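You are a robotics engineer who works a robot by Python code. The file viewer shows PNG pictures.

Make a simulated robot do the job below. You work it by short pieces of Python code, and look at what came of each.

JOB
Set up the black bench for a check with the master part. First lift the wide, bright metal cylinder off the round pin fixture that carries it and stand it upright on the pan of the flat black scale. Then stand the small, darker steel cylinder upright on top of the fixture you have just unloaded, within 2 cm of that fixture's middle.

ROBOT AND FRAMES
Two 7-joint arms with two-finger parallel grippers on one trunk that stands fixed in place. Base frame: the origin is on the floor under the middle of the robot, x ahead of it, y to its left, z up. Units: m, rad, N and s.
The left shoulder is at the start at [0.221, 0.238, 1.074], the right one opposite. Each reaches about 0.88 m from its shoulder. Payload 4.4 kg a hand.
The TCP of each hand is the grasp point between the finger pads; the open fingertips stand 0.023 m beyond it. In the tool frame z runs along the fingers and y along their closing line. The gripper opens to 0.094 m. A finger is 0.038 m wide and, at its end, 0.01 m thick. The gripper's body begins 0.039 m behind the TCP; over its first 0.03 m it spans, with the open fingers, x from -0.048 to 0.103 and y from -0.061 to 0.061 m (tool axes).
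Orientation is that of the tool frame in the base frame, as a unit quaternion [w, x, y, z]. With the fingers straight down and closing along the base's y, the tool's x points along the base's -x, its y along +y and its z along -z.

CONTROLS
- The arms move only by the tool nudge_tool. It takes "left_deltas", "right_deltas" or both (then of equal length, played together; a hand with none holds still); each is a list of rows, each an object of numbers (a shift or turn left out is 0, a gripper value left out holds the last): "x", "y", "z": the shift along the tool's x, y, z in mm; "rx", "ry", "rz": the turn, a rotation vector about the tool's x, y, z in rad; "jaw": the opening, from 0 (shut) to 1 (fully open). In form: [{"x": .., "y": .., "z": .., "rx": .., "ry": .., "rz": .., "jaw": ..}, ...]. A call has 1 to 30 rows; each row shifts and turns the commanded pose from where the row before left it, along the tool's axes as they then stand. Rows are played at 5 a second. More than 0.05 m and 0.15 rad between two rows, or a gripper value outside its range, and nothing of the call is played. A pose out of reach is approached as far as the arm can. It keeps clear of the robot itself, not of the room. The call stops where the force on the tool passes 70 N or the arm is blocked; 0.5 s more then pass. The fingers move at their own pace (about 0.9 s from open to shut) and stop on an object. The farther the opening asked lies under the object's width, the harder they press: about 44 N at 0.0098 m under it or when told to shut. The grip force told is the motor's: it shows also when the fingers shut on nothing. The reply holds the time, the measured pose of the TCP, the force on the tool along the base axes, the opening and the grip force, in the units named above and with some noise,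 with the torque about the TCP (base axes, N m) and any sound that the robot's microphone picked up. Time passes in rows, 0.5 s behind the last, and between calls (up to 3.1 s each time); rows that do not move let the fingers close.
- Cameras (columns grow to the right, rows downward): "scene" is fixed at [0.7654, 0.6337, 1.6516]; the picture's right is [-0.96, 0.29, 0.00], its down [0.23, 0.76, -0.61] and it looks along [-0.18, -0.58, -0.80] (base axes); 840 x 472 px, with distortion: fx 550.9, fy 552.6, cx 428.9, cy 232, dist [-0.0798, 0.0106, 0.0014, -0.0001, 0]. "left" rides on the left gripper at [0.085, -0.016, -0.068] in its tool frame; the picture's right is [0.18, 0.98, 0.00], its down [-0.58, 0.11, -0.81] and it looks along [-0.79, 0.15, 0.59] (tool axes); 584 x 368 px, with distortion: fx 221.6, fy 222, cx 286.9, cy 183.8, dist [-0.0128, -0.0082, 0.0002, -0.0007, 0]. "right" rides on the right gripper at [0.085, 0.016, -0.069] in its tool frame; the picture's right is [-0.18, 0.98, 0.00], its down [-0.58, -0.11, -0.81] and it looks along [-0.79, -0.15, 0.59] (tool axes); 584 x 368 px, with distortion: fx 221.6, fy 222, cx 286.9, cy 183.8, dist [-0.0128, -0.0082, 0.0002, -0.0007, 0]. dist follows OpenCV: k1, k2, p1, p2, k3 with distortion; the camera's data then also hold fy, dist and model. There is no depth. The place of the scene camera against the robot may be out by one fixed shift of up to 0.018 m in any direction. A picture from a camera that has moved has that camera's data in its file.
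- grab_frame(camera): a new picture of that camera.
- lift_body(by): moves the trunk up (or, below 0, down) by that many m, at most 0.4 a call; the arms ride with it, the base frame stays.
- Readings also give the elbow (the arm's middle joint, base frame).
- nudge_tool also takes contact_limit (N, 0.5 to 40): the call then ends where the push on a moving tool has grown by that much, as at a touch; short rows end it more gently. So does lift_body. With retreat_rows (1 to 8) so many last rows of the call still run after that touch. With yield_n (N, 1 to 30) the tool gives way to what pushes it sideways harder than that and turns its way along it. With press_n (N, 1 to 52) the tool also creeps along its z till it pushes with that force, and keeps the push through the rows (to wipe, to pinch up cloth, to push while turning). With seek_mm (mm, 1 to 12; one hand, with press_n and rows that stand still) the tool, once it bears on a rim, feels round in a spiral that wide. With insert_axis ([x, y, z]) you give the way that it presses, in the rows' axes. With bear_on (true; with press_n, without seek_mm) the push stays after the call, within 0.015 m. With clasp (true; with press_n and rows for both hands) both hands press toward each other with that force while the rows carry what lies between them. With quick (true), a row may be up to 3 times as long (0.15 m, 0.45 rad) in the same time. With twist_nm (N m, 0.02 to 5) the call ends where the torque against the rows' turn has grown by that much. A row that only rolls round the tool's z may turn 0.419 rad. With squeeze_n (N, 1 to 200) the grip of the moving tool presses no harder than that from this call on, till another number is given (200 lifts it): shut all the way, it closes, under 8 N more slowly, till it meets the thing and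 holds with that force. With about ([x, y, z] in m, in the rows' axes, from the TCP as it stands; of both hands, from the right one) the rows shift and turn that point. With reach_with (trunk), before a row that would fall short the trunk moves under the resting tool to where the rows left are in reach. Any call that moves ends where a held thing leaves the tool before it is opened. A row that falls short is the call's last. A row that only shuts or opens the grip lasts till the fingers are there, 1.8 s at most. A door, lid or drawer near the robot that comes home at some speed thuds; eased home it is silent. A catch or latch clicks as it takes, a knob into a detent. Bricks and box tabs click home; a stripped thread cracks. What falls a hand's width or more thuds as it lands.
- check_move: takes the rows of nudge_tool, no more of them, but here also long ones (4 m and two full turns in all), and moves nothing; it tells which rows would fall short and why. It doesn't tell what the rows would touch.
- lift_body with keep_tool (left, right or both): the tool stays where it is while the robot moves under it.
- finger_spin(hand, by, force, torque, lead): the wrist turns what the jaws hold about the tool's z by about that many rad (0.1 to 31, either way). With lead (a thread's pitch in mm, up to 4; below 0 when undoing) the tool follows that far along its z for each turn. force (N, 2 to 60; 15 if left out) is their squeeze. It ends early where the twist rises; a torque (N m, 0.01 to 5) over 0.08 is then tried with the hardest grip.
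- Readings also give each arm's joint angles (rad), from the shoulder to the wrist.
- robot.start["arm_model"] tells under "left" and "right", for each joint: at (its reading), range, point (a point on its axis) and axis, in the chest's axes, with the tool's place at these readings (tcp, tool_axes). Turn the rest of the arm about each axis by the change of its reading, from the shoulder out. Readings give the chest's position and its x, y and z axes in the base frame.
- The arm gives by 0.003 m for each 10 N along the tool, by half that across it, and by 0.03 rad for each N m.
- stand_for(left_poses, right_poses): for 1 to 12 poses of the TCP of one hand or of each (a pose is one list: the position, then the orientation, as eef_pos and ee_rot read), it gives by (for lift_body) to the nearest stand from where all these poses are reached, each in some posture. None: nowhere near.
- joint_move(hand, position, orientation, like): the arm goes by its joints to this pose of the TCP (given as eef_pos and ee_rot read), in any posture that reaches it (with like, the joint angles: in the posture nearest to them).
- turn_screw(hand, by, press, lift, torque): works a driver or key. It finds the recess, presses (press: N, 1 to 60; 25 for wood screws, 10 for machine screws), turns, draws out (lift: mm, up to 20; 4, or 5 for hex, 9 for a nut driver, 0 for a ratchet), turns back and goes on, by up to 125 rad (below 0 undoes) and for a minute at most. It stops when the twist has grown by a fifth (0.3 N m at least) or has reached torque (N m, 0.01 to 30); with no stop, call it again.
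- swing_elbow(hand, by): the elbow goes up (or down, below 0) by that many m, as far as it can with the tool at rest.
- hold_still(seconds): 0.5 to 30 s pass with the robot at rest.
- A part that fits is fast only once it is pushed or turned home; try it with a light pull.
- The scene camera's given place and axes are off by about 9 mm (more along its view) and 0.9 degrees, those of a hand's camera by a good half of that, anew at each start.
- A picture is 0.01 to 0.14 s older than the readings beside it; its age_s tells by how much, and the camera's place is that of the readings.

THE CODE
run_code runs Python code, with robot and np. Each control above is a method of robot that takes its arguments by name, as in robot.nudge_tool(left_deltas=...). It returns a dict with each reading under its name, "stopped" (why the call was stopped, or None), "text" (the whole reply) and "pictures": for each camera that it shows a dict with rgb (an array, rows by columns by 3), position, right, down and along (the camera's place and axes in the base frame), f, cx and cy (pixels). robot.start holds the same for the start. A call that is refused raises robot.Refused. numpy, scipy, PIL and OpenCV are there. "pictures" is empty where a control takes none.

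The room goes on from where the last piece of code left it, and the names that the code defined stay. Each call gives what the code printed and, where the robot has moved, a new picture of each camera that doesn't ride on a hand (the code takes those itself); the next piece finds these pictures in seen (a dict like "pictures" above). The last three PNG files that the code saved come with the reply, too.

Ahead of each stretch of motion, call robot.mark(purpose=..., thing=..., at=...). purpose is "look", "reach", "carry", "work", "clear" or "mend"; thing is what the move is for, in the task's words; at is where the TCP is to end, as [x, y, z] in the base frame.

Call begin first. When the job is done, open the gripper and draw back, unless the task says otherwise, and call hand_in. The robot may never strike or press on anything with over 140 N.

Request:
begin()

```text
The code runs in /workdir/runs/start0.
time: 0.0
left_eef_pos: [0.4024, 0.3456, 1.1592]
left_ee_rot: [0.001, 0.0, 1.0, 0.0]
left_force: [0.5, 0.3, 0.4]
left_moment: [0.01, 0.01, 0.01]
left_finger_gap: 0.094
left_grasp_force: 0.1
left_joint angles: [1.557, 2.553, -0.457, 2.391, 2.494, -1.564, 0.569]
left_elbow: [0.1015, 0.5129, 1.2984]
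right_eef_pos: [0.454, -0.0775, 1.111]
right_ee_rot: [0.0, 0.0, 1.0, 0.0]
right_force: [0.7, 0.9, 0.2]
right_moment: [0.0, -0.02, -0.02]
right_finger_gap: 0.0942
right_grasp_force: 0.1
right_joint angles: [2.128, 0.942, -0.719, 2.36, 2.108, -1.911, 2.021]
right_elbow: [0.5677, -0.379, 1.1445]
trunk travel left (down, up): [-0.089, 0.3]
chest position: [0.1762, 0.0003, 1.0792]
chest axes: [[0.8301, 0.0, -0.5576], [0.0, 1.0, 0.0], [0.5576, 0.0, 0.8301]]
at 0 s; pictures: scene
```

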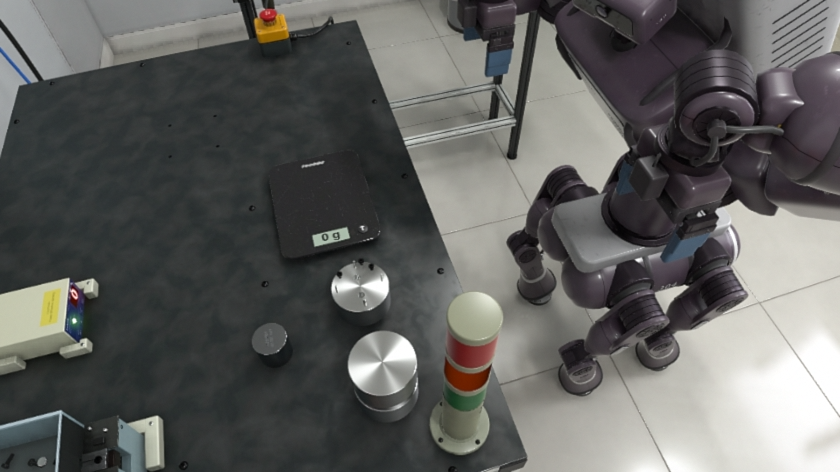

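```python
from PIL import Image
import cv2, json
print({k:v for k,v in robot.start.items() if k not in('pictures',)})
P={}
for c in ['scene','left','right']:
    r=robot.grab_frame(camera=c)
    p=r['pictures'][c]; P[c]=p
    print(c,{k:v for k,v in p.items() if k!='rgb'})
im=Image.fromarray(P['scene']['rgb'])
im.crop((230,130,530,470)).resize((1200,1360),Image.LANCZOS).save('s.png')
Image.fromarray(P['left']['rgb']).resize((1168,736),Image.LANCZOS).save('l.png')
Image.fromarray(P['right']['rgb']).resize((1168,736),Image.LANCZOS).save('r.png')
```

```text
{'stopped': None, 'text': 'time: 0.0\nleft_eef_pos: [0.4024, 0.3456, 1.1592]\nleft_ee_rot: [0.001, 0.0, 1.0, 0.0]\nleft_force: [0.5, 0.3, 0.4]\nleft_moment: [0.01, 0.01, 0.01]\nleft_finger_gap: 0.094\nleft_grasp_force: 0.1\nleft_joint angles: [1.557, 2.553, -0.457, 2.391, 2.494, -1.564, 0.569]\nleft_elbow: [0.1015, 0.5129, 1.2984]\nright_eef_pos: [0.454, -0.0775, 1.111]\nright_ee_rot: [0.0, 0.0, 1.0, 0.0]\nright_force: [0.7, 0.9, 0.2]\nright_moment: [0.0, -0.02, -0.02]\nright_finger_gap: 0.0942\nright_grasp_force: 0.1\nright_joint angles: [2.128, 0.942, -0.719, 2.36, 2.108, -1.911, 2.021]\nright_elbow: [0.5677, -0.379, 1.1445]\ntrunk travel left (down, up): [-0.089, 0.3]\nchest position: [0.1762, 0.0003, 1.0792]\nchest axes: [[0.8301, 0.0, -0.5576], [0.0, 1.0, 0.0], [0.5576, 0.0, 0.8301]]', 'time': 0.0, 'left_eef_pos': [0.4024, 0.3456, 1.1592], 'left_ee_rot': [0.001, 0.0, 1.0, 0.0], 'left_force': [0.5, 0.3, 0.4], 'left_moment': [0.01, 0.01, 0.01], 'left_finger_gap': 0.094, 'left_grasp_force': 0.1, 'left_joint angles': [1.557, 2.553, -0.457, 2.391, 2.494, -1.564, 0.569], 'left_elbow': [0.1015, 0.5129, 1.2984], 'right_eef_pos': [0.454, -0.0775, 1.111], 'right_ee_rot': [0.0, 0.0, 1.0, 0.0], 'right_force': [0.7, 0.9, 0.2],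 'right_moment': [0.0, -0.02, -0.02], 'right_finger_gap': 0.0942, 'right_grasp_force': 0.1, 'right_joint angles': [2.128, 0.942, -0.719, 2.36, 2.108, -1.911, 2.021], 'right_elbow': [0.5677, -0.379, 1.1445], 'trunk travel left (down, up)': [-0.089, 0.3], 'chest position': [0.1762, 0.0003, 1.0792], 'chest axes': [[0.8301, 0.0, -0.5576], [0.0, 1.0, 0.0], [0.5576, 0.0, 0.8301]], 'arm_model': {'left': {'at': [1.55753, 2.55411, -0.45693, 2.3904, 2.49442, -1.56469, 0.56828], 'range': [[-1.15192, 2.96706], [-0.40143, 2.56563], [-2.56563, 2.56563], [0.03491, 2.51327], [-2.86234, 2.86234], [-2.00713, 2.00713], [-3.00197, 3.00197]], 'point': [[0.02, 0.1708, 0.0], [0.0418, 0.2384, 0.0206], [-0.0291, 0.3213, 0.0472], [-0.1833, 0.5149, 0.1391], [-0.111, 0.4715, 0.2173], [0.0543, 0.345, 0.3265], [0.0849, 0.345, 0.2809]], 'axis': [[0.0, -0.9553, -0.2955], [0.0133, -0.2955, 0.9553], [0.6313, -0.7384, -0.2372], [0.69, 0.6744, -0.263], [-0.7031, 0.5381, -0.4649], [-0.4467, -0.8429, -0.3], [-0.5576, 0.0001, 0.8301]], 'slides': [False, False, False, False, False, False, False], 'tcp': [0.1446, 0.345, 0.192], 'tool_axes': [[-0.8301, -0.0002, -0.5576], [-0.0001, 1.0, -0.0001], [0.5576, -0.0001, -0.8301]]}, 'right': {'at': [2.12668, 0.9423, -0.71925, 2.35951, 2.10783, -1.91079, 2.02039], 'range': [[-1.15192, 2.96706], [-0.40143, 2.56563], [-2.56563, 2.56563], [0.03491, 2.51327], [-2.86234, 2.86234], [-2.00713, 2.00713], [-3.00197, 3.00197]], 'point': [[0.02, -0.1708, 0.0], [0.0386, -0.2349, 0.0319], [0.115, -0.2852, 0.0971], [0.2913, -0.3785, 0.27], [0.2469, -0.2776, 0.3031], [0.1232, -0.0781, 0.3145], [0.1539, -0.0781, 0.2688]], 'axis': [[0.0, -0.9553, 0.2955], [0.5277, -0.251, -0.8115], [0.6802, -0.4474, 0.5807], [-0.7304, -0.4804, 0.4855], [-0.5261, 0.849, 0.0486], [0.7479, 0.4347, 0.5016],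 [0.557, -0.0001, -0.8305]], 'slides': [False, False, False, False, False, False, False], 'tcp': [0.2135, -0.0781, 0.1799], 'tool_axes': [[-0.8305, -0.0001, -0.557], [0.0, 1.0, -0.0001], [0.557, -0.0001, -0.8305]]}}}
scene {'position': array([0.7654, 0.6337, 1.6516]), 'right': array([-0.9567,  0.291 ,  0.    ]), 'down': array([ 0.2316,  0.7613, -0.6056]), 'along': array([-0.1763, -0.5794, -0.7958]), 'f': 550.9, 'cx': 428.9, 'cy': 232.0, 'fy': 552.6, 'dist': array([-0.0798,  0.0106,  0.0014, -0.0001,  0.    ]), 'model': 'radial', 'age_s': 0.038}
left {'position': array([0.316 , 0.3286, 1.2284]), 'right': array([-1.850e-01,  9.828e-01,  9.000e-04]), 'down': array([0.5823, 0.1088, 0.8057]), 'along': array([ 0.7917,  0.1495, -0.5923]), 'f': 221.6, 'cx': 286.9, 'cy': 183.8, 'fy': 222.0, 'dist': array([-0.0128, -0.0082,  0.0002, -0.0007,  0.    ]), 'model': 'radial', 'age_s': 0.049}
right {'position': array([ 0.3678, -0.0633,  1.1799]), 'right': array([1.857e-01, 9.826e-01, 8.000e-04]), 'down': array([ 0.5813, -0.1106,  0.8061]), 'along': array([ 0.7922, -0.1493, -0.5917]), 'f': 221.6, 'cx': 286.9, 'cy': 183.8, 'fy': 222.0, 'dist': array([-0.0128, -0.0082,  0.0002, -0.0007,  0.    ]), 'model': 'radial', 'age_s': 0.045}
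at 0 s; pictures: s.png, l.png, r.png
```

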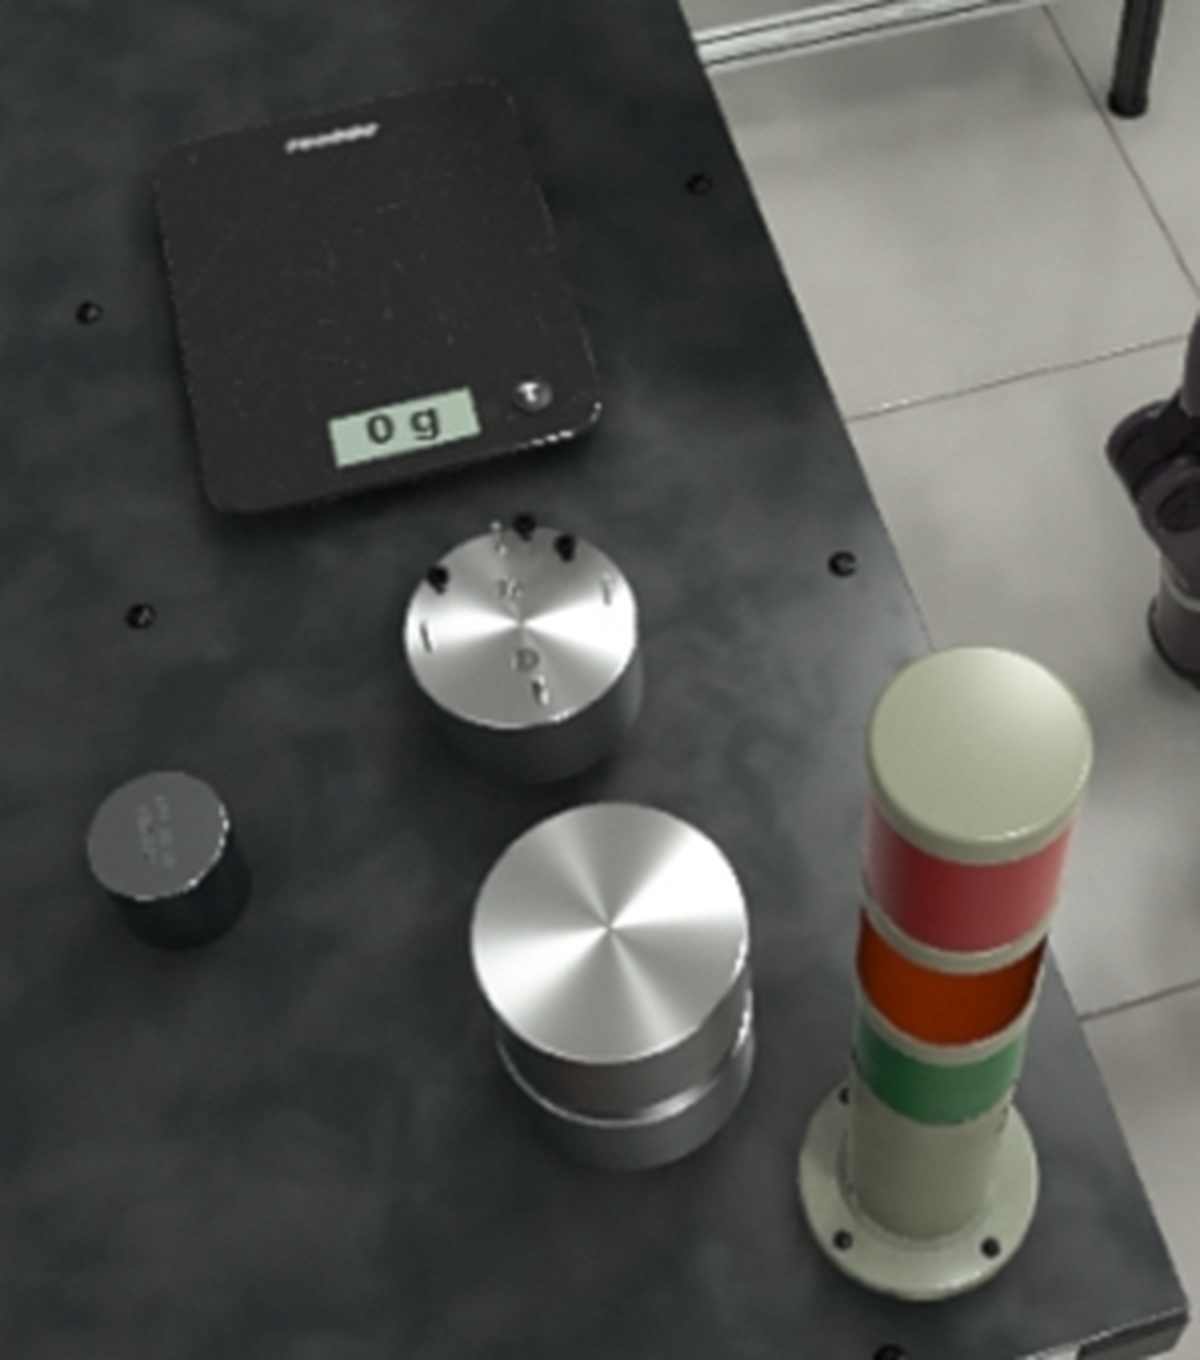

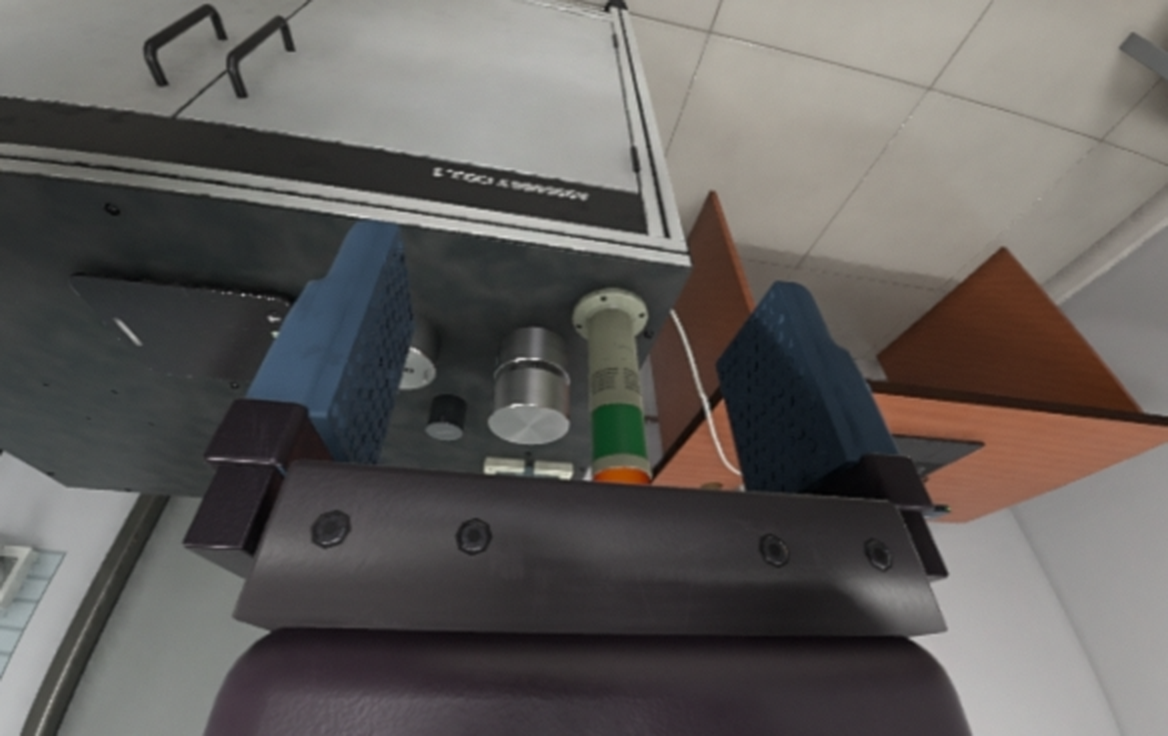

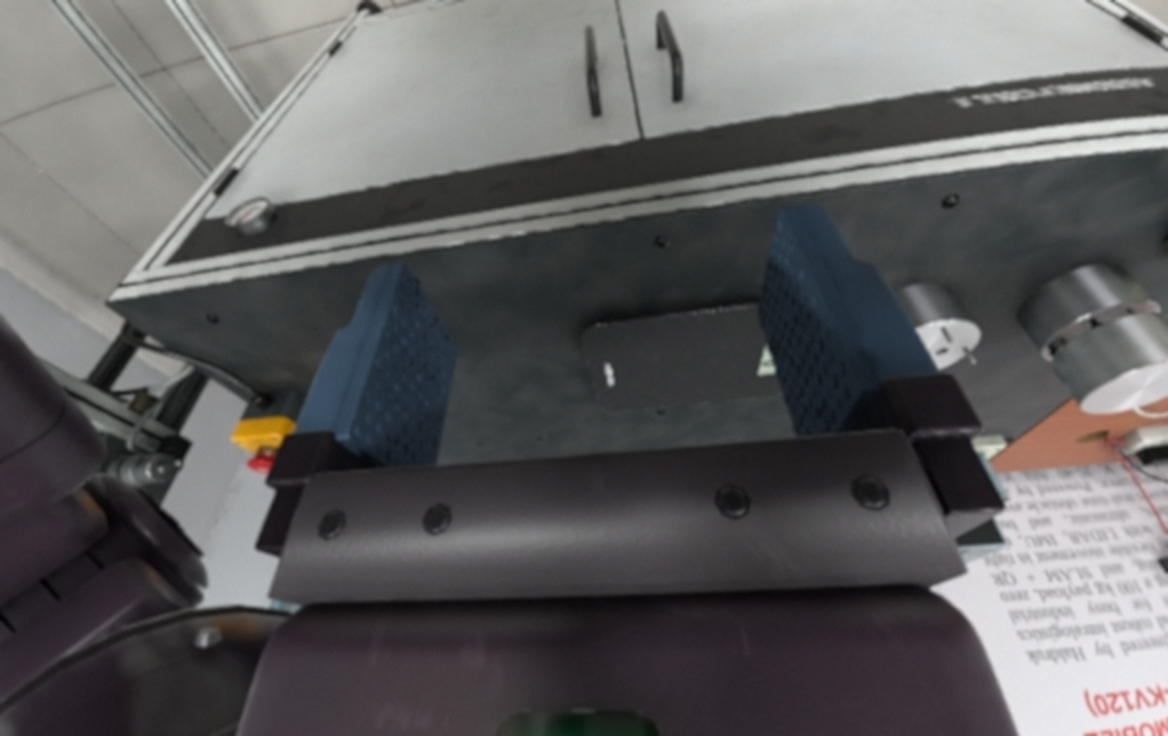

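```python
def Kd(p): return np.array([[p['f'],0,p['cx']],[0,p.get('fy',p['f']),p['cy']],[0,0,1.]]), np.array(p.get('dist',np.zeros(5)),float)
def Rm(p): return np.stack([p['right'],p['down'],p['along']],1)
def ray(p,u,v):
    K,d=Kd(p)
    n=cv2.undistortPointsIter(np.array([[[u,v]]],float),K,d,None,None,(3,100,1e-9))[0,0]
    r=Rm(p)@np.array([n[0],n[1],1]); return r/np.linalg.norm(r)
def proj(p,X):
    K,d=Kd(p); X=np.atleast_2d(X).astype(float)
    c=(X-p['position'])@np.linalg.inv(Rm(p)).T
    return cv2.projectPoints(c,np.zeros(3),np.zeros(3),K,d)[0][:,0]
def onz(p,u,v,z):
    r=ray(p,u,v); return p['position']+r*(z-p['position'][2])/r[2]
def tri(obs):
    A=np.zeros((3,3));b=np.zeros(3)
    for p,u,v in obs:
        r=ray(p,u,v);M=np.eye(3)-np.outer(r,r);A+=M;b+=M@p['position']
    X=np.linalg.solve(A,b)
    return X,[np.round(proj(p,X)[0]-[u,v],1) for p,u,v in obs]
def zoom(p,box,s,name,pts=None,gamma=1.0,step=10):
    from PIL import ImageDraw
    a=(255*(p['rgb']/255.)**gamma).astype(np.uint8)
    im=Image.fromarray(a).crop(box).resize(((box[2]-box[0])*s,(box[3]-box[1])*s),Image.BICUBIC)
    d=ImageDraw.Draw(im)
    for u in range((box[0]//step+1)*step,box[2],step):
        x=(u-box[0]+.5)*s; d.line([x,0,x,8],fill='yellow'); d.text((x+2,8),str(u),fill='yellow')
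    for v in range((box[1]//step+1)*step,box[3],step):
        y=(v-box[1]+.5)*s; d.line([0,y,8,y],fill='yellow'); d.text((10,y-5),str(v),fill='yellow')
    if pts is not None:
        for u,v in pts:
            x=(u-box[0]+.5)*s;y=(v-box[1]+.5)*s; d.ellipse([x-1.2,y-1.2,x+1.2,y+1.2],fill='red')
    im.save(name)
def avg(c,n=6):
    ps=[robot.grab_frame(camera=c)['pictures'][c] for i in range(n)]
    p=dict(ps[-1]); p['rgb']=np.mean([q['rgb'] for q in ps],0).round().astype(np.uint8); return p
P={c:avg(c,4) for c in ['scene','left','right']}
zoom(P['scene'],(320,245,520,470),6,'s.png',gamma=.7)
zoom(P['left'],(190,120,360,250),7,'l.png',gamma=.7)
zoom(P['right'],(430,85,584,225),8,'r.png',gamma=.7)
```

```text
at 0 s; pictures: s.png, l.png, r.png
```

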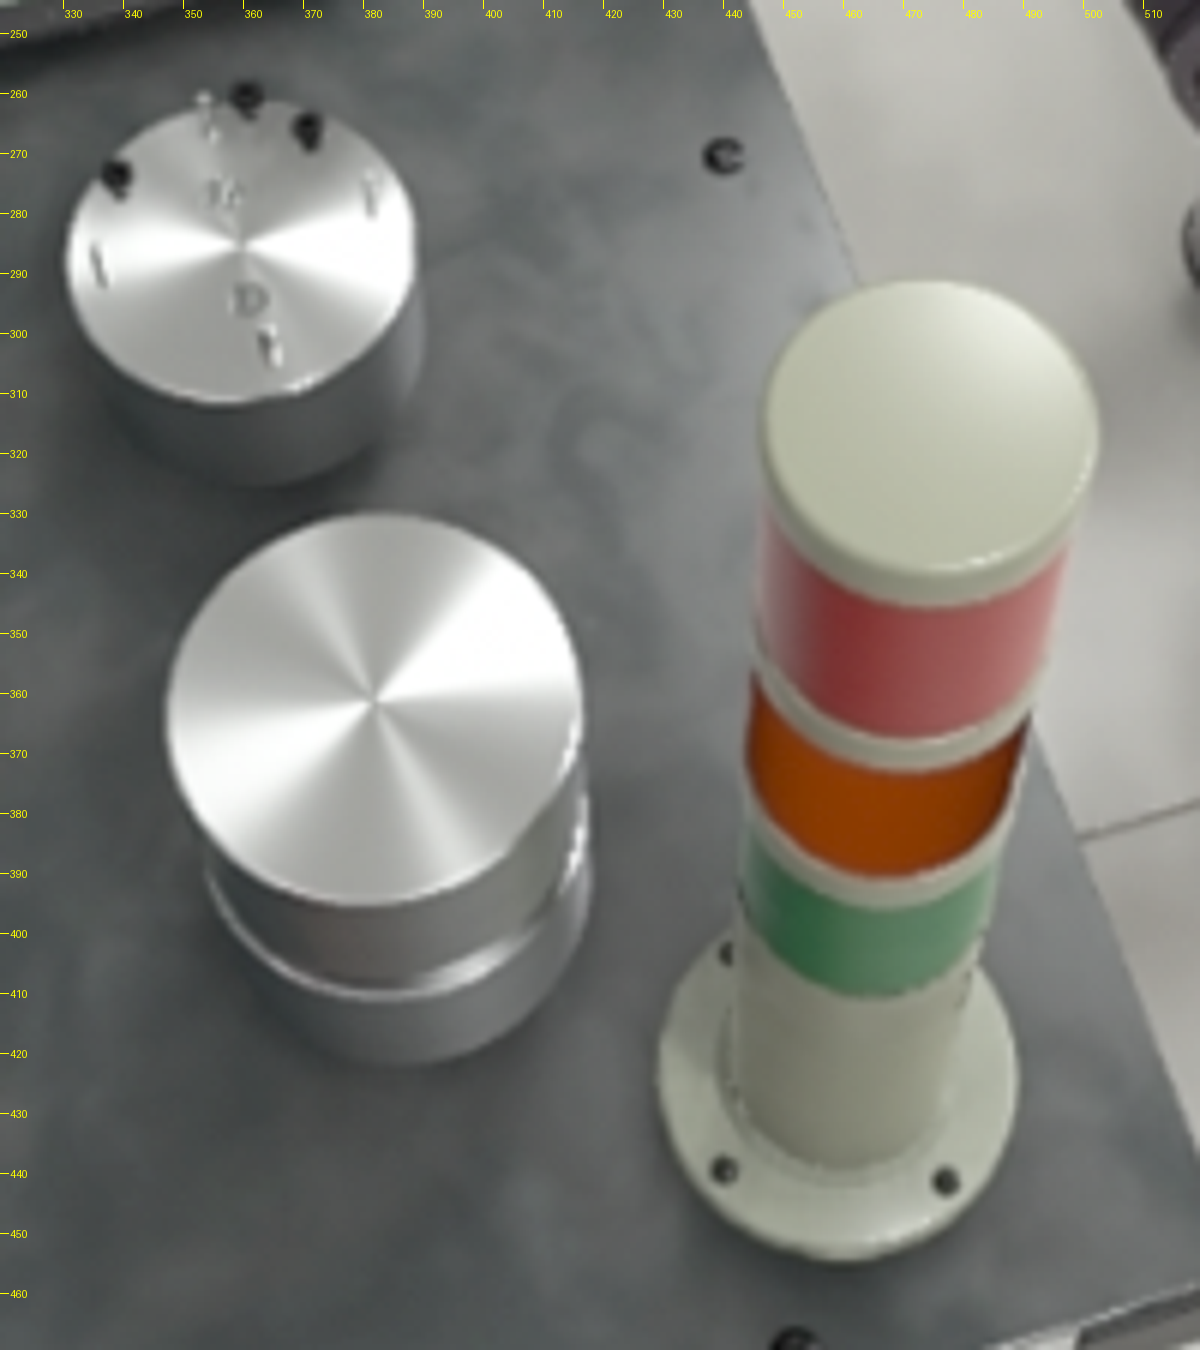

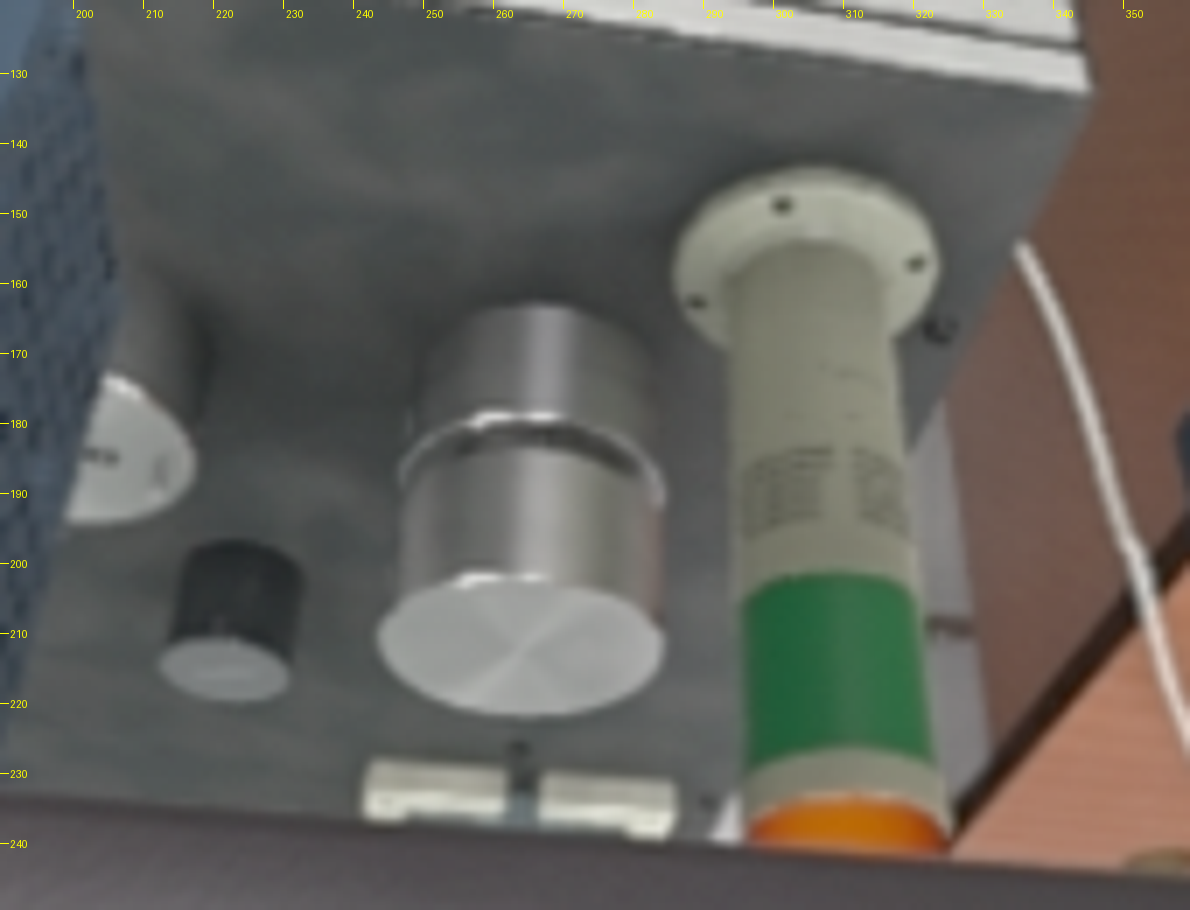

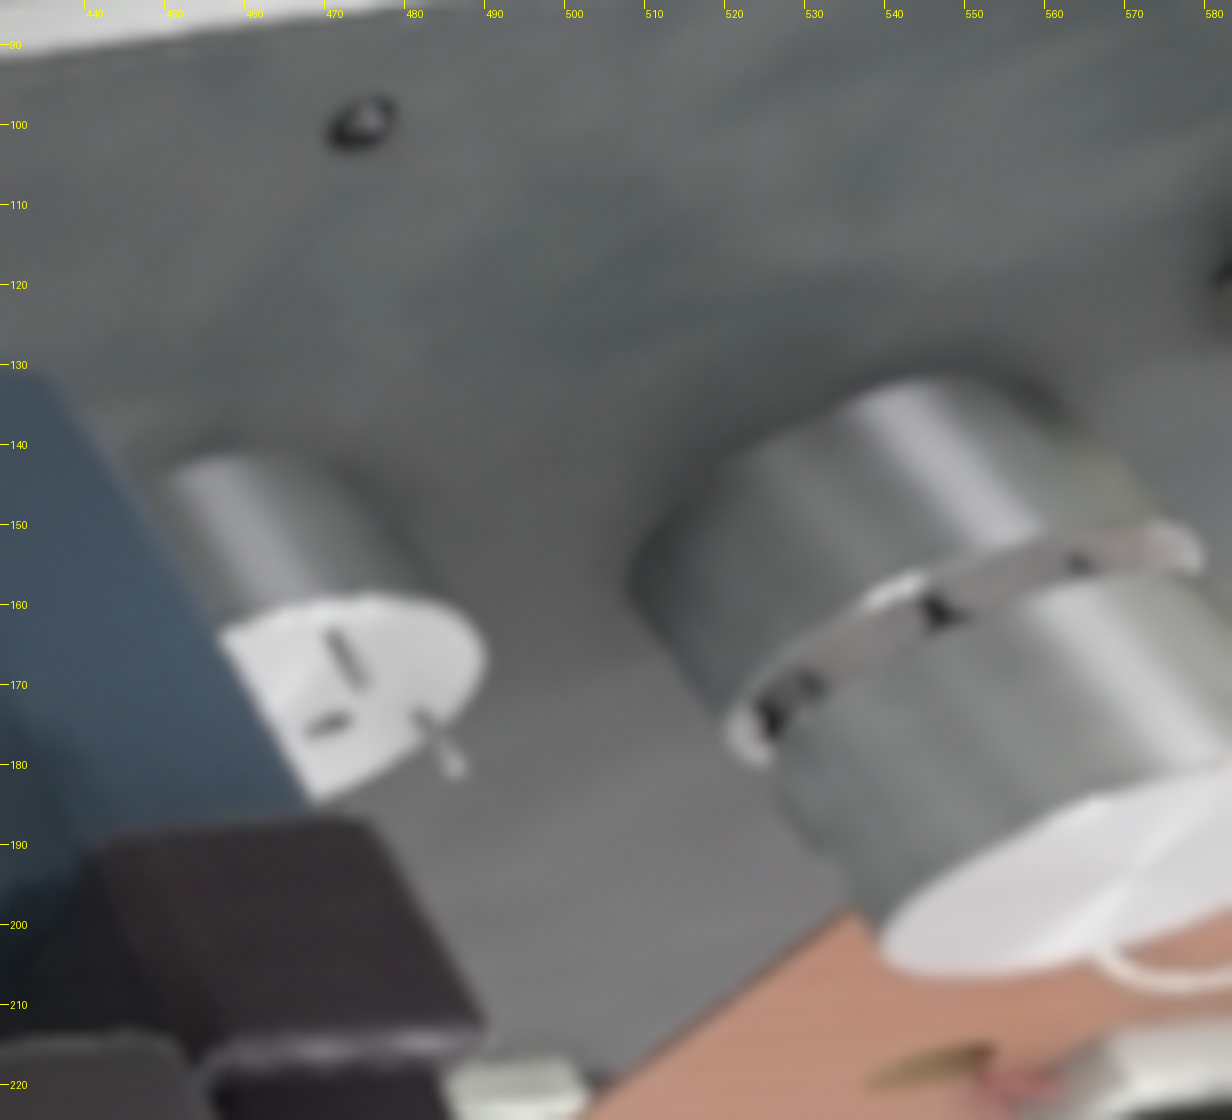

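```python
zoom(P['scene'],(235,130,435,380),6,'s.png',gamma=.6)
zoom(P['left'],(20,85,170,215),8,'l.png',gamma=.6)
zoom(P['right'],(270,105,410,225),8,'r.png',gamma=.6)
```

```text
at 0 s; pictures: s.png, l.png, r.png
```

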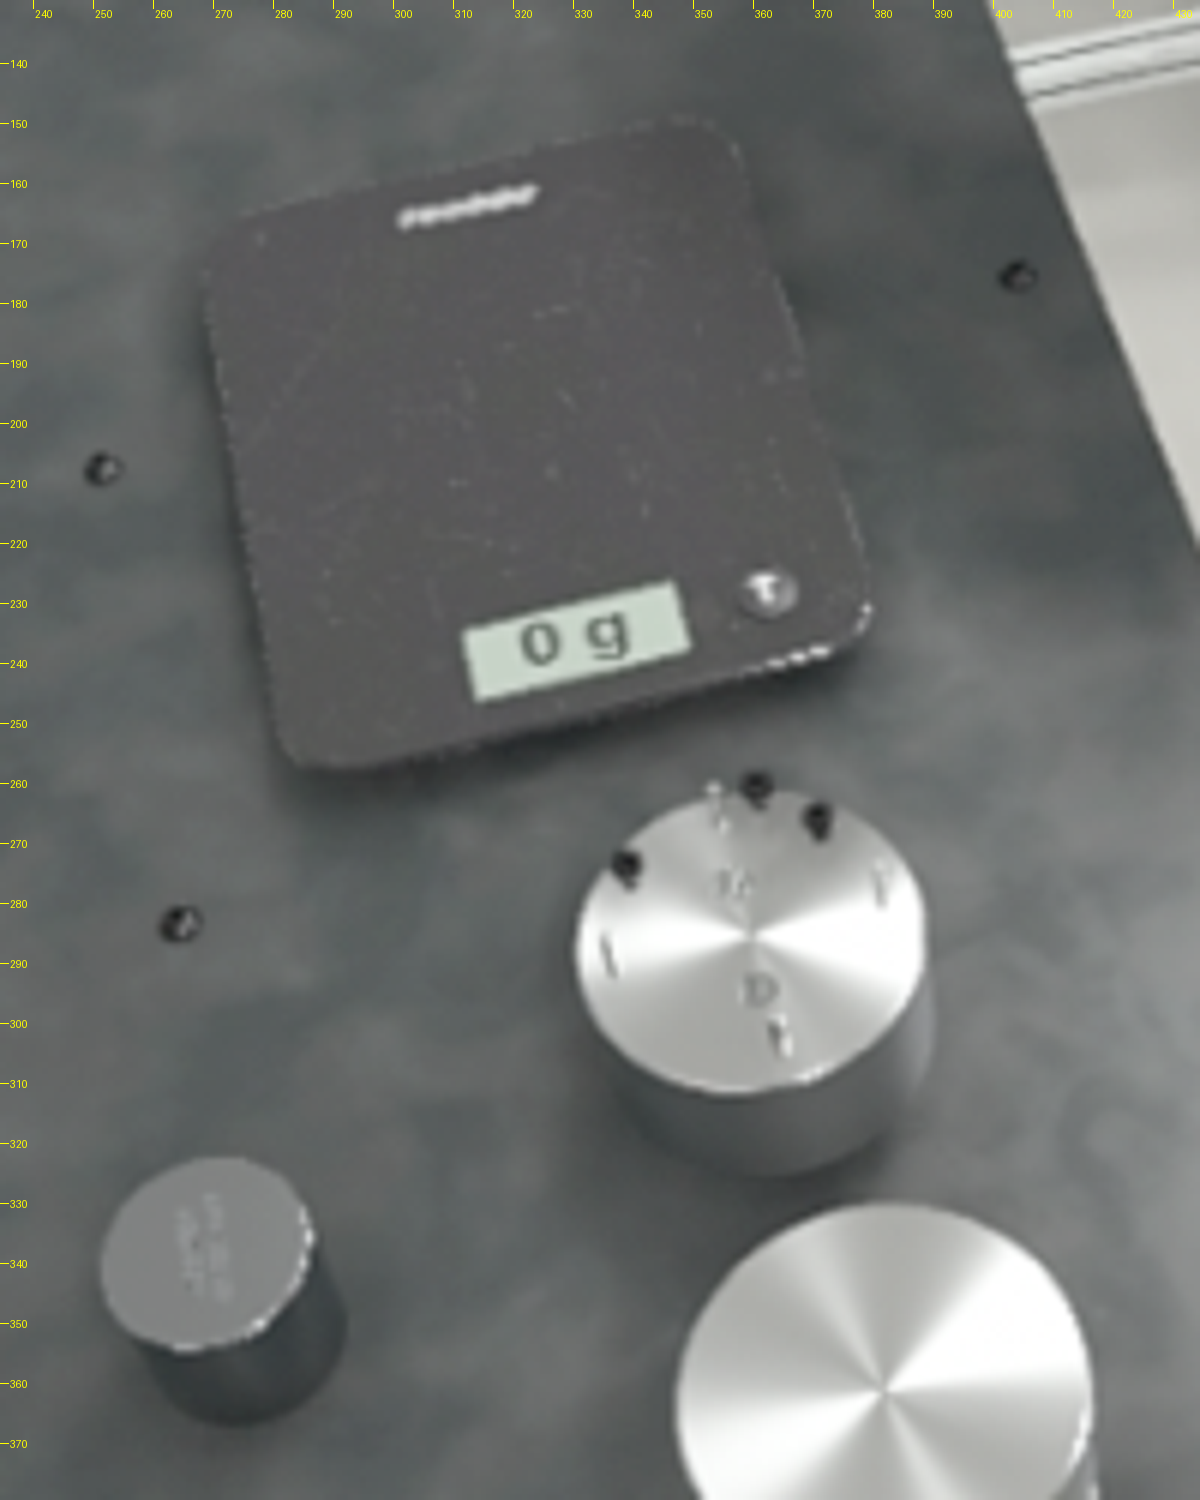

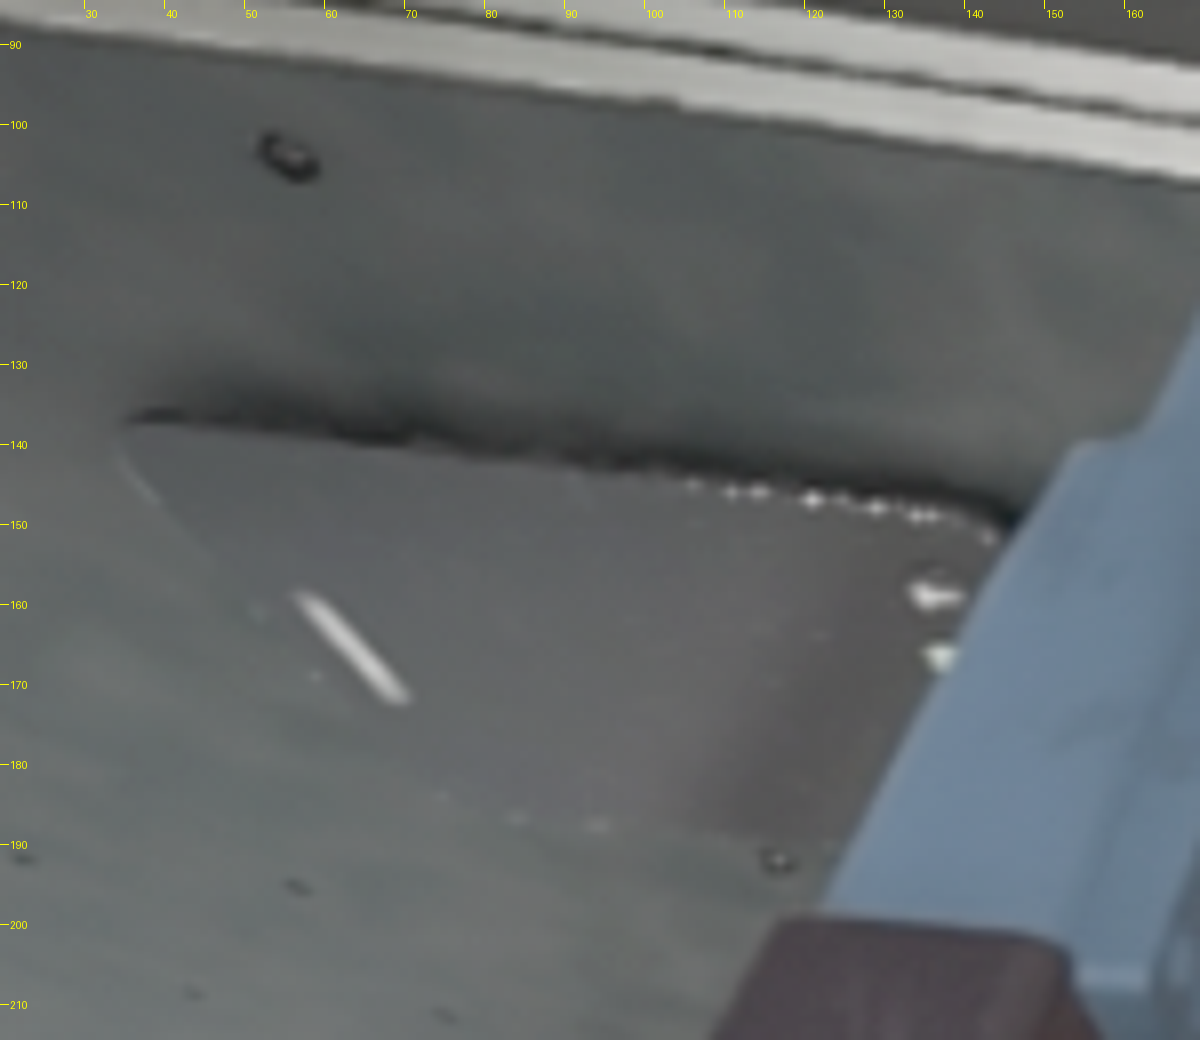

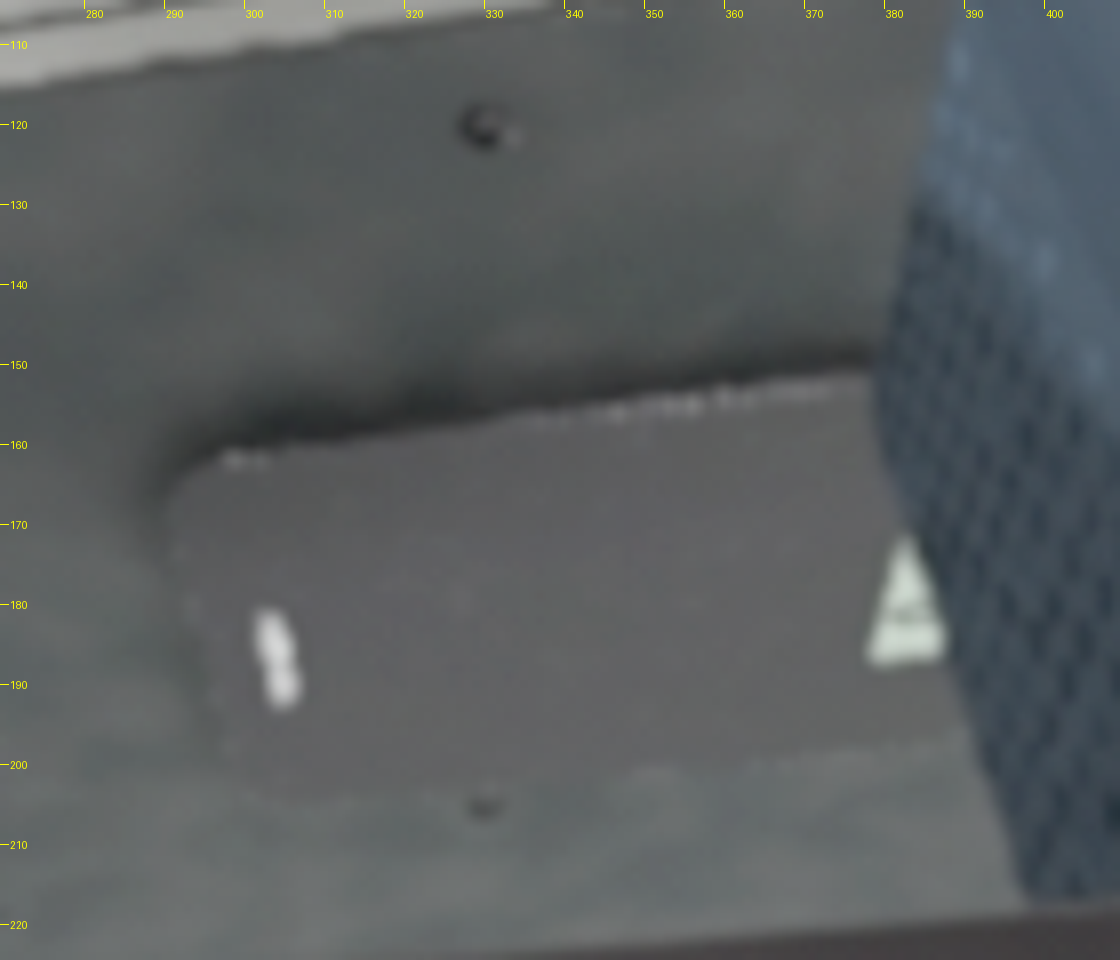

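```python
from scipy.optimize import least_squares
from scipy.spatial.transform import Rotation as Rot
def q2R(q): return Rot.from_quat([q[1],q[2],q[3],q[0]]).as_matrix()
def R2q(R):
    q=Rot.from_matrix(R).as_quat(); return [q[3],q[0],q[1],q[2]]
V={'s':('scene',P['scene']),'l0':('left',P['left']),'r0':('right',P['right'])}
OBS={
'wide':{'s':(381.7,361.3),'l0':(264,212.6),'r0':(570,194.5)},
'tw1':{'s':(477,441.3),'l0':(320.4,157.2)},
'tw2':{'s':(441.3,403.3),'l0':(289,162.7)},
'b1':{'s':(452,468.8),'l0':(323.5,166.6)},
'b2':{'s':(440,270.5),'r0':(474.7,100)},
'b3':{'s':(404,175.5),'r0':(330.6,120.4),'l0':(55.5,104)},
'b4':{'s':(251.7,207.6),'r0':(330,205.2),'l0':(116.7,192)},
'b5':{'s':(374,101),'r0':(106,159)},
'corner':{'s':(527,458.5),'l0':(345.3,132.7)},
'dark':{'s':(268.9,338.2),'l0':(221.5,215.3)},
'logo':{'s':(312.4,163.7),'l0':(63.5,165.5),'r0':(304.1,186.9)},
'lcd1':{'s':(311.3,234.5),'r0':(377.6,187.7)},
'tare':{'s':(362.7,228),'l0':(136.3,158.7)},
}
def corr(p,c):
    q=dict(p); R=Rm(p); U,S,Vt=np.linalg.svd(R); R=U@Vt
    q['position']=p['position']+R@c[:3]
    R2=R@Rot.from_rotvec(c[3:]).as_matrix()
    q['right'],q['down'],q['along']=R2.T; return q
def BA(plane=('b1','b2','b3','b4','b5'),sig=0.5,show=True):
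    names=list(OBS); cams=['scene','left','right']
    X0=np.array([tri([(V[k][1],*uv) for k,uv in OBS[n].items()])[0] for n in names])
    def f(x):
        C={c:x[6*i:6*i+6] for i,c in enumerate(cams)}; X=x[19:].reshape(-1,3); r=[]
        W={k:corr(p,C[c]) for k,(c,p) in V.items()}
        for n,Xi in zip(names,X):
            for k,uv in OBS[n].items(): r+=list((proj(W[k],Xi)[0]-uv)/sig)
            if n in plane: r.append((Xi[2]-x[18])/0.0005)
        r+=list(C['scene']/np.array([.009,.009,.011,.01,.01,.01]))
        for c in cams[1:]: r+=list(C[c]/np.array([.003,.003,.004,.006,.006,.006]))
        return np.array(r)
    s=least_squares(f,np.r_[np.zeros(18),.85,X0.ravel()],x_scale=0.01)
    C={c:s.x[6*i:6*i+6] for i,c in enumerate(cams)}; X=s.x[19:].reshape(-1,3)
    W={k:corr(p,C[c]) for k,(c,p) in V.items()}
    sd=np.sqrt(np.diag(np.linalg.inv(s.jac.T@s.jac)))
    if show:
        print('cost',s.cost,'plane',s.x[18],sd[18]); print({c:np.round(v,4) for c,v in C.items()})
        for i,(n,Xi) in enumerate(zip(names,X)): print(n,np.round(X0[i],4),np.round(Xi,4),np.round(sd[19+3*i:22+3*i],4),[np.round(proj(W[k],Xi)[0]-uv,1).tolist() for k,uv in OBS[n].items()])
    return C,W,dict(zip(names,X)),s.x[18]
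C,W,X,zb=BA()
```

```text
cost 1272.9799487833516 plane 0.9470875040359192 0.0036499224884000946
{'scene': array([-0.0263,  0.0623,  0.0436,  0.1019,  0.0757, -0.0346]), 'left': array([-0.0077,  0.0184, -0.0232,  0.0086, -0.0145,  0.0058]), 'right': array([ 0.0039, -0.0166,  0.0074, -0.0576,  0.0773,  0.0557])}
wide [0.7386 0.3461 0.9945] [0.7098 0.3459 1.0355] [0.0044 0.0032 0.0033] [[-2.1, -2.2], [2.6, 1.4], [0.9, -3.5]]
tw1 [0.6381 0.4525 0.9137] [0.6145 0.4364 0.9523] [0.0039 0.0037 0.0038] [[0.5, 0.4], [-1.1, 0.4]]
tw2 [0.6678 0.3911 0.9136] [0.6398 0.3792 0.9528] [0.004  0.0033 0.0038] [[0.1, 0.2], [-0.3, 0.1]]
b1 [0.6789 0.4736 0.9015] [0.6518 0.4559 0.9463] [0.0042 0.0039 0.0037] [[0.8, -0.1], [-0.6, 1.9]]
b2 [0.6005 0.168  0.8971] [0.5745 0.1716 0.9462] [0.0035 0.0026 0.0036] [[-3.1, -2.1], [1.9, -1.3]]
b3 [ 0.6051 -0.0383  0.8959] [ 0.5686 -0.0163  0.949 ] [0.0035 0.0028 0.0036] [[1.0, 8.2], [-1.5, 2.2], [-2.7, -0.9]]
b4 [ 0.8863 -0.0467  0.8907] [ 0.822  -0.0174  0.9472] [0.0054 0.0033 0.0037] [[1.2, 1.1], [-2.2, 2.6], [1.5, -0.4]]
b5 [ 0.5902 -0.3882  0.8792] [ 0.5535 -0.311   0.9467] [0.0038 0.0054 0.0037] [[-2.4, -10.9], [3.6, -5.7]]
corner [0.5795 0.4874 0.8963] [0.5597 0.4684 0.9365] [0.0037 0.0039 0.004 ] [[0.9, 0.6], [-1.6, 0.5]]
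dark [0.8785 0.2445 0.9446] [0.8267 0.2475 0.9794] [0.0053 0.0031 0.0038] [[-0.8, -1.8], [3.4, -1.9]]
logo [ 0.7634 -0.1019  0.9102] [ 0.7104 -0.07    0.9643] [0.0045 0.0033 0.0037] [[3.4, 5.4], [0.6, -0.7], [-3.7, 6.8]]
lcd1 [0.7883 0.0507 0.9111] [0.7426 0.0733 0.9601] [0.0047 0.0028 0.0037] [[0.4, 0.4], [-0.4, 0.6]]
tare [0.7078 0.0741 0.92  ] [0.6661 0.0843 0.9656] [0.0041 0.0027 0.0037] [[0.2, 0.7], [-0.7, 0.4]]
at 0 s; pictures: none, as the robot has not moved
```

```python
for n in OBS:
    print(n,*tri([(V[k][1],*uv) for k,uv in OBS[n].items()]))
for k in V: print(np.linalg.det(Rm(V[k][1])))
zoom(P['scene'],(230,0,450,140),5,'s.png',gamma=.6)
zoom(P['right'],(40,90,200,250),7,'r.png',gamma=.6)
```

```text
wide [0.73862975 0.34612739 0.9945399 ] [array([1.3, 7.6]), array([-5.6, -1. ]), array([4.5, 2.2])]
tw1 [0.63806406 0.4524807  0.91368495] [array([4.5, 4.4]), array([-3.7,  1.2])]
tw2 [0.66782406 0.39107614 0.91357501] [array([4.3, 5.2]), array([-3.9,  1.4])]
b1 [0.67893504 0.47355605 0.90145429] [array([4.7, 4.7]), array([-3.5,  1.2])]
b2 [0.60054799 0.16801486 0.89711743] [array([2.5, 0.9]), array([-2.6,  2.6])]
b3 [ 0.60508874 -0.03829343  0.89585259] [array([2.1, 7.2]), array([-0.8,  4.4]), array([-8.3, -1. ])]
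b4 [ 0.88627342 -0.04667198  0.89074129] [array([2. , 8.1]), array([-0.1,  4. ]), array([-4.7, -1.1])]
b5 [ 0.59018197 -0.38815224  0.8792282 ] [array([ -2.4, -24.3]), array([ 28.9, -17.4])]
corner [0.5794935  0.48738931 0.89628633] [array([4. , 3.1]), array([-3.3,  1.1])]
dark [0.87848589 0.24452458 0.94463303] [array([2.6, 6.6]), array([-3.5,  1.6])]
logo [ 0.76336744 -0.1019101   0.91021747] [array([2., 8.]), array([-5.8, -1. ]), array([-0.8,  4.7])]
lcd1 [0.78827927 0.05072562 0.91111742] [array([3.6, 3.4]), array([-2.4,  3.2])]
tare [0.70777609 0.07409439 0.92003949] [array([1.5, 6.2]), array([-5.6,  1.8])]
1.0000035900660003
1.000071640895
0.9999536782970001
at 0 s; pictures: s.png, r.png
```

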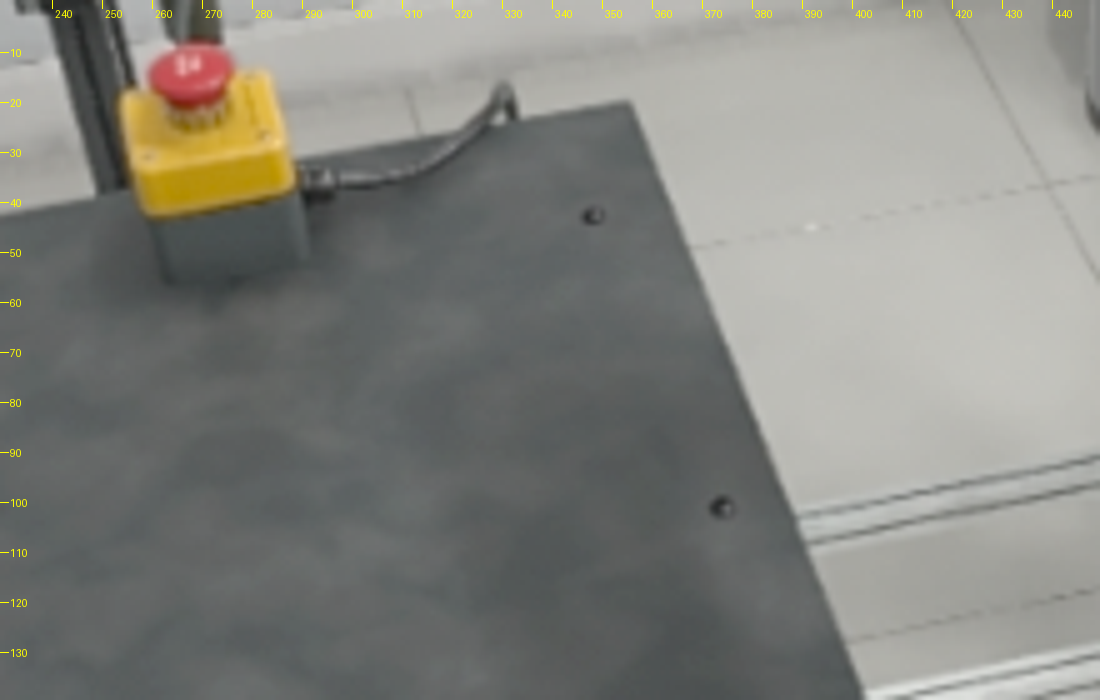

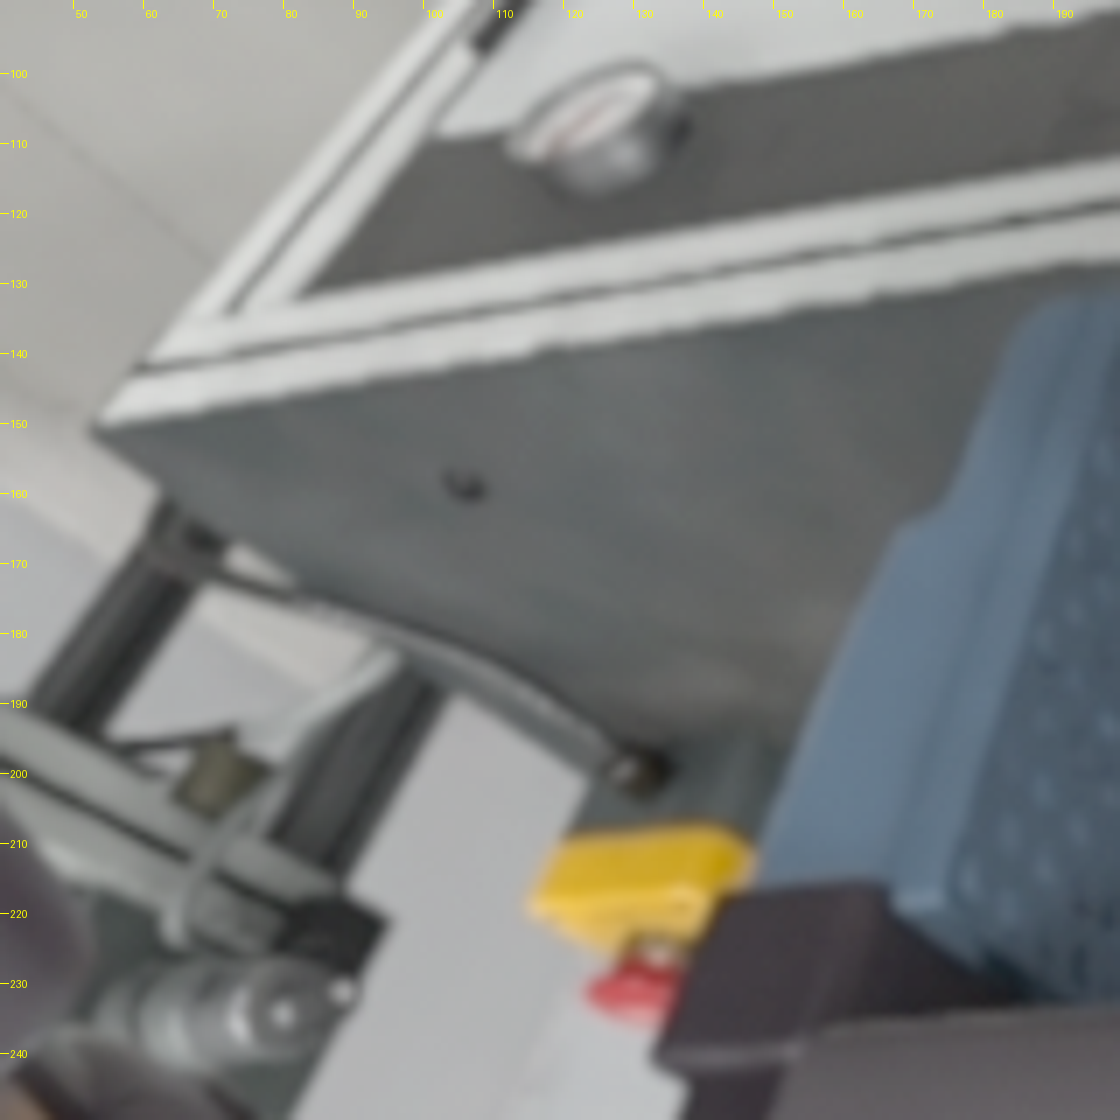

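```python
OBS['b5']={'s':(348.4,42.6),'r0':(106,158.6)}
OBS['corner2']={'s':(355.8,19.5),'r0':(52,150.5)}
C,W,X,zb=BA()
```

```text
cost 8.497939643586031 plane 0.8851240417714505 0.004118748699005167
{'scene': array([-0.0034,  0.0115, -0.0024, -0.0133,  0.0041,  0.0038]), 'left': array([-0.0015, -0.0013,  0.0014,  0.0016, -0.0012,  0.0051]), 'right': array([ 0.0004,  0.0012, -0.0036, -0.0089,  0.005 , -0.0038])}
wide [0.7386 0.3461 0.9945] [0.7448 0.3555 0.9901] [0.0048 0.0033 0.0036] [[-0.2, 0.0], [-0.3, 0.1], [0.2, -0.3]]
tw1 [0.6381 0.4525 0.9137] [0.6479 0.4629 0.8973] [0.0042 0.004  0.0043] [[0.0, 0.0], [-0.1, 0.0]]
tw2 [0.6678 0.3911 0.9136] [0.6773 0.3994 0.8973] [0.0044 0.0035 0.0043] [[0.1, 0.1], [-0.1, 0.1]]
b1 [0.6789 0.4736 0.9015] [0.6896 0.484  0.8852] [0.0046 0.0042 0.0041] [[0.1, 0.2], [-0.4, -0.0]]
b2 [0.6005 0.168  0.8971] [0.6093 0.1853 0.8851] [0.0038 0.0027 0.0041] [[0.4, 0.2], [-0.2, 0.2]]
b3 [ 0.6051 -0.0383  0.8959] [ 0.6096 -0.0336  0.8851] [0.0038 0.0031 0.0041] [[-0.0, 0.0], [-0.0, -0.0], [-0.0, 0.0]]
b4 [ 0.8863 -0.0467  0.8907] [ 0.8912 -0.041   0.885 ] [0.006  0.0036 0.0042] [[0.1, 0.1], [0.1, 0.4], [-0.2, 0.1]]
b5 [ 0.6179 -0.4845  0.8946] [ 0.6214 -0.4768  0.8852] [0.0046 0.0073 0.0041] [[-0.2, -0.0], [0.0, -0.2]]
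corner [0.5795 0.4874 0.8963] [0.5885 0.4999 0.8781] [0.0039 0.0042 0.0045] [[-0.3, -0.2], [0.5, -0.1]]
dark [0.8785 0.2445 0.9446] [0.8877 0.2487 0.9305] [0.0059 0.0032 0.0043] [[-0.0, -0.0], [0.0, -0.0]]
logo [ 0.7634 -0.1019  0.9102] [ 0.7679 -0.0973  0.9024] [0.005  0.0037 0.0042] [[0.1, 0.0], [0.1, -0.1], [-0.1, 0.2]]
lcd1 [0.7883 0.0507 0.9111] [0.7983 0.0638 0.9031] [0.0052 0.003  0.0042] [[-0.1, -0.1], [0.1, -0.2]]
tare [0.7078 0.0741 0.92  ] [0.7125 0.0772 0.9049] [0.0045 0.0029 0.0043] [[-0.1, -0.3], [0.3, -0.1]]
corner2 [ 0.581  -0.5841  0.8883] [ 0.5831 -0.5692  0.8828] [0.0046 0.0092 0.0048] [[0.0, 0.1], [-0.0, 0.1]]
at 0 s; pictures: none, as the robot has not moved
```

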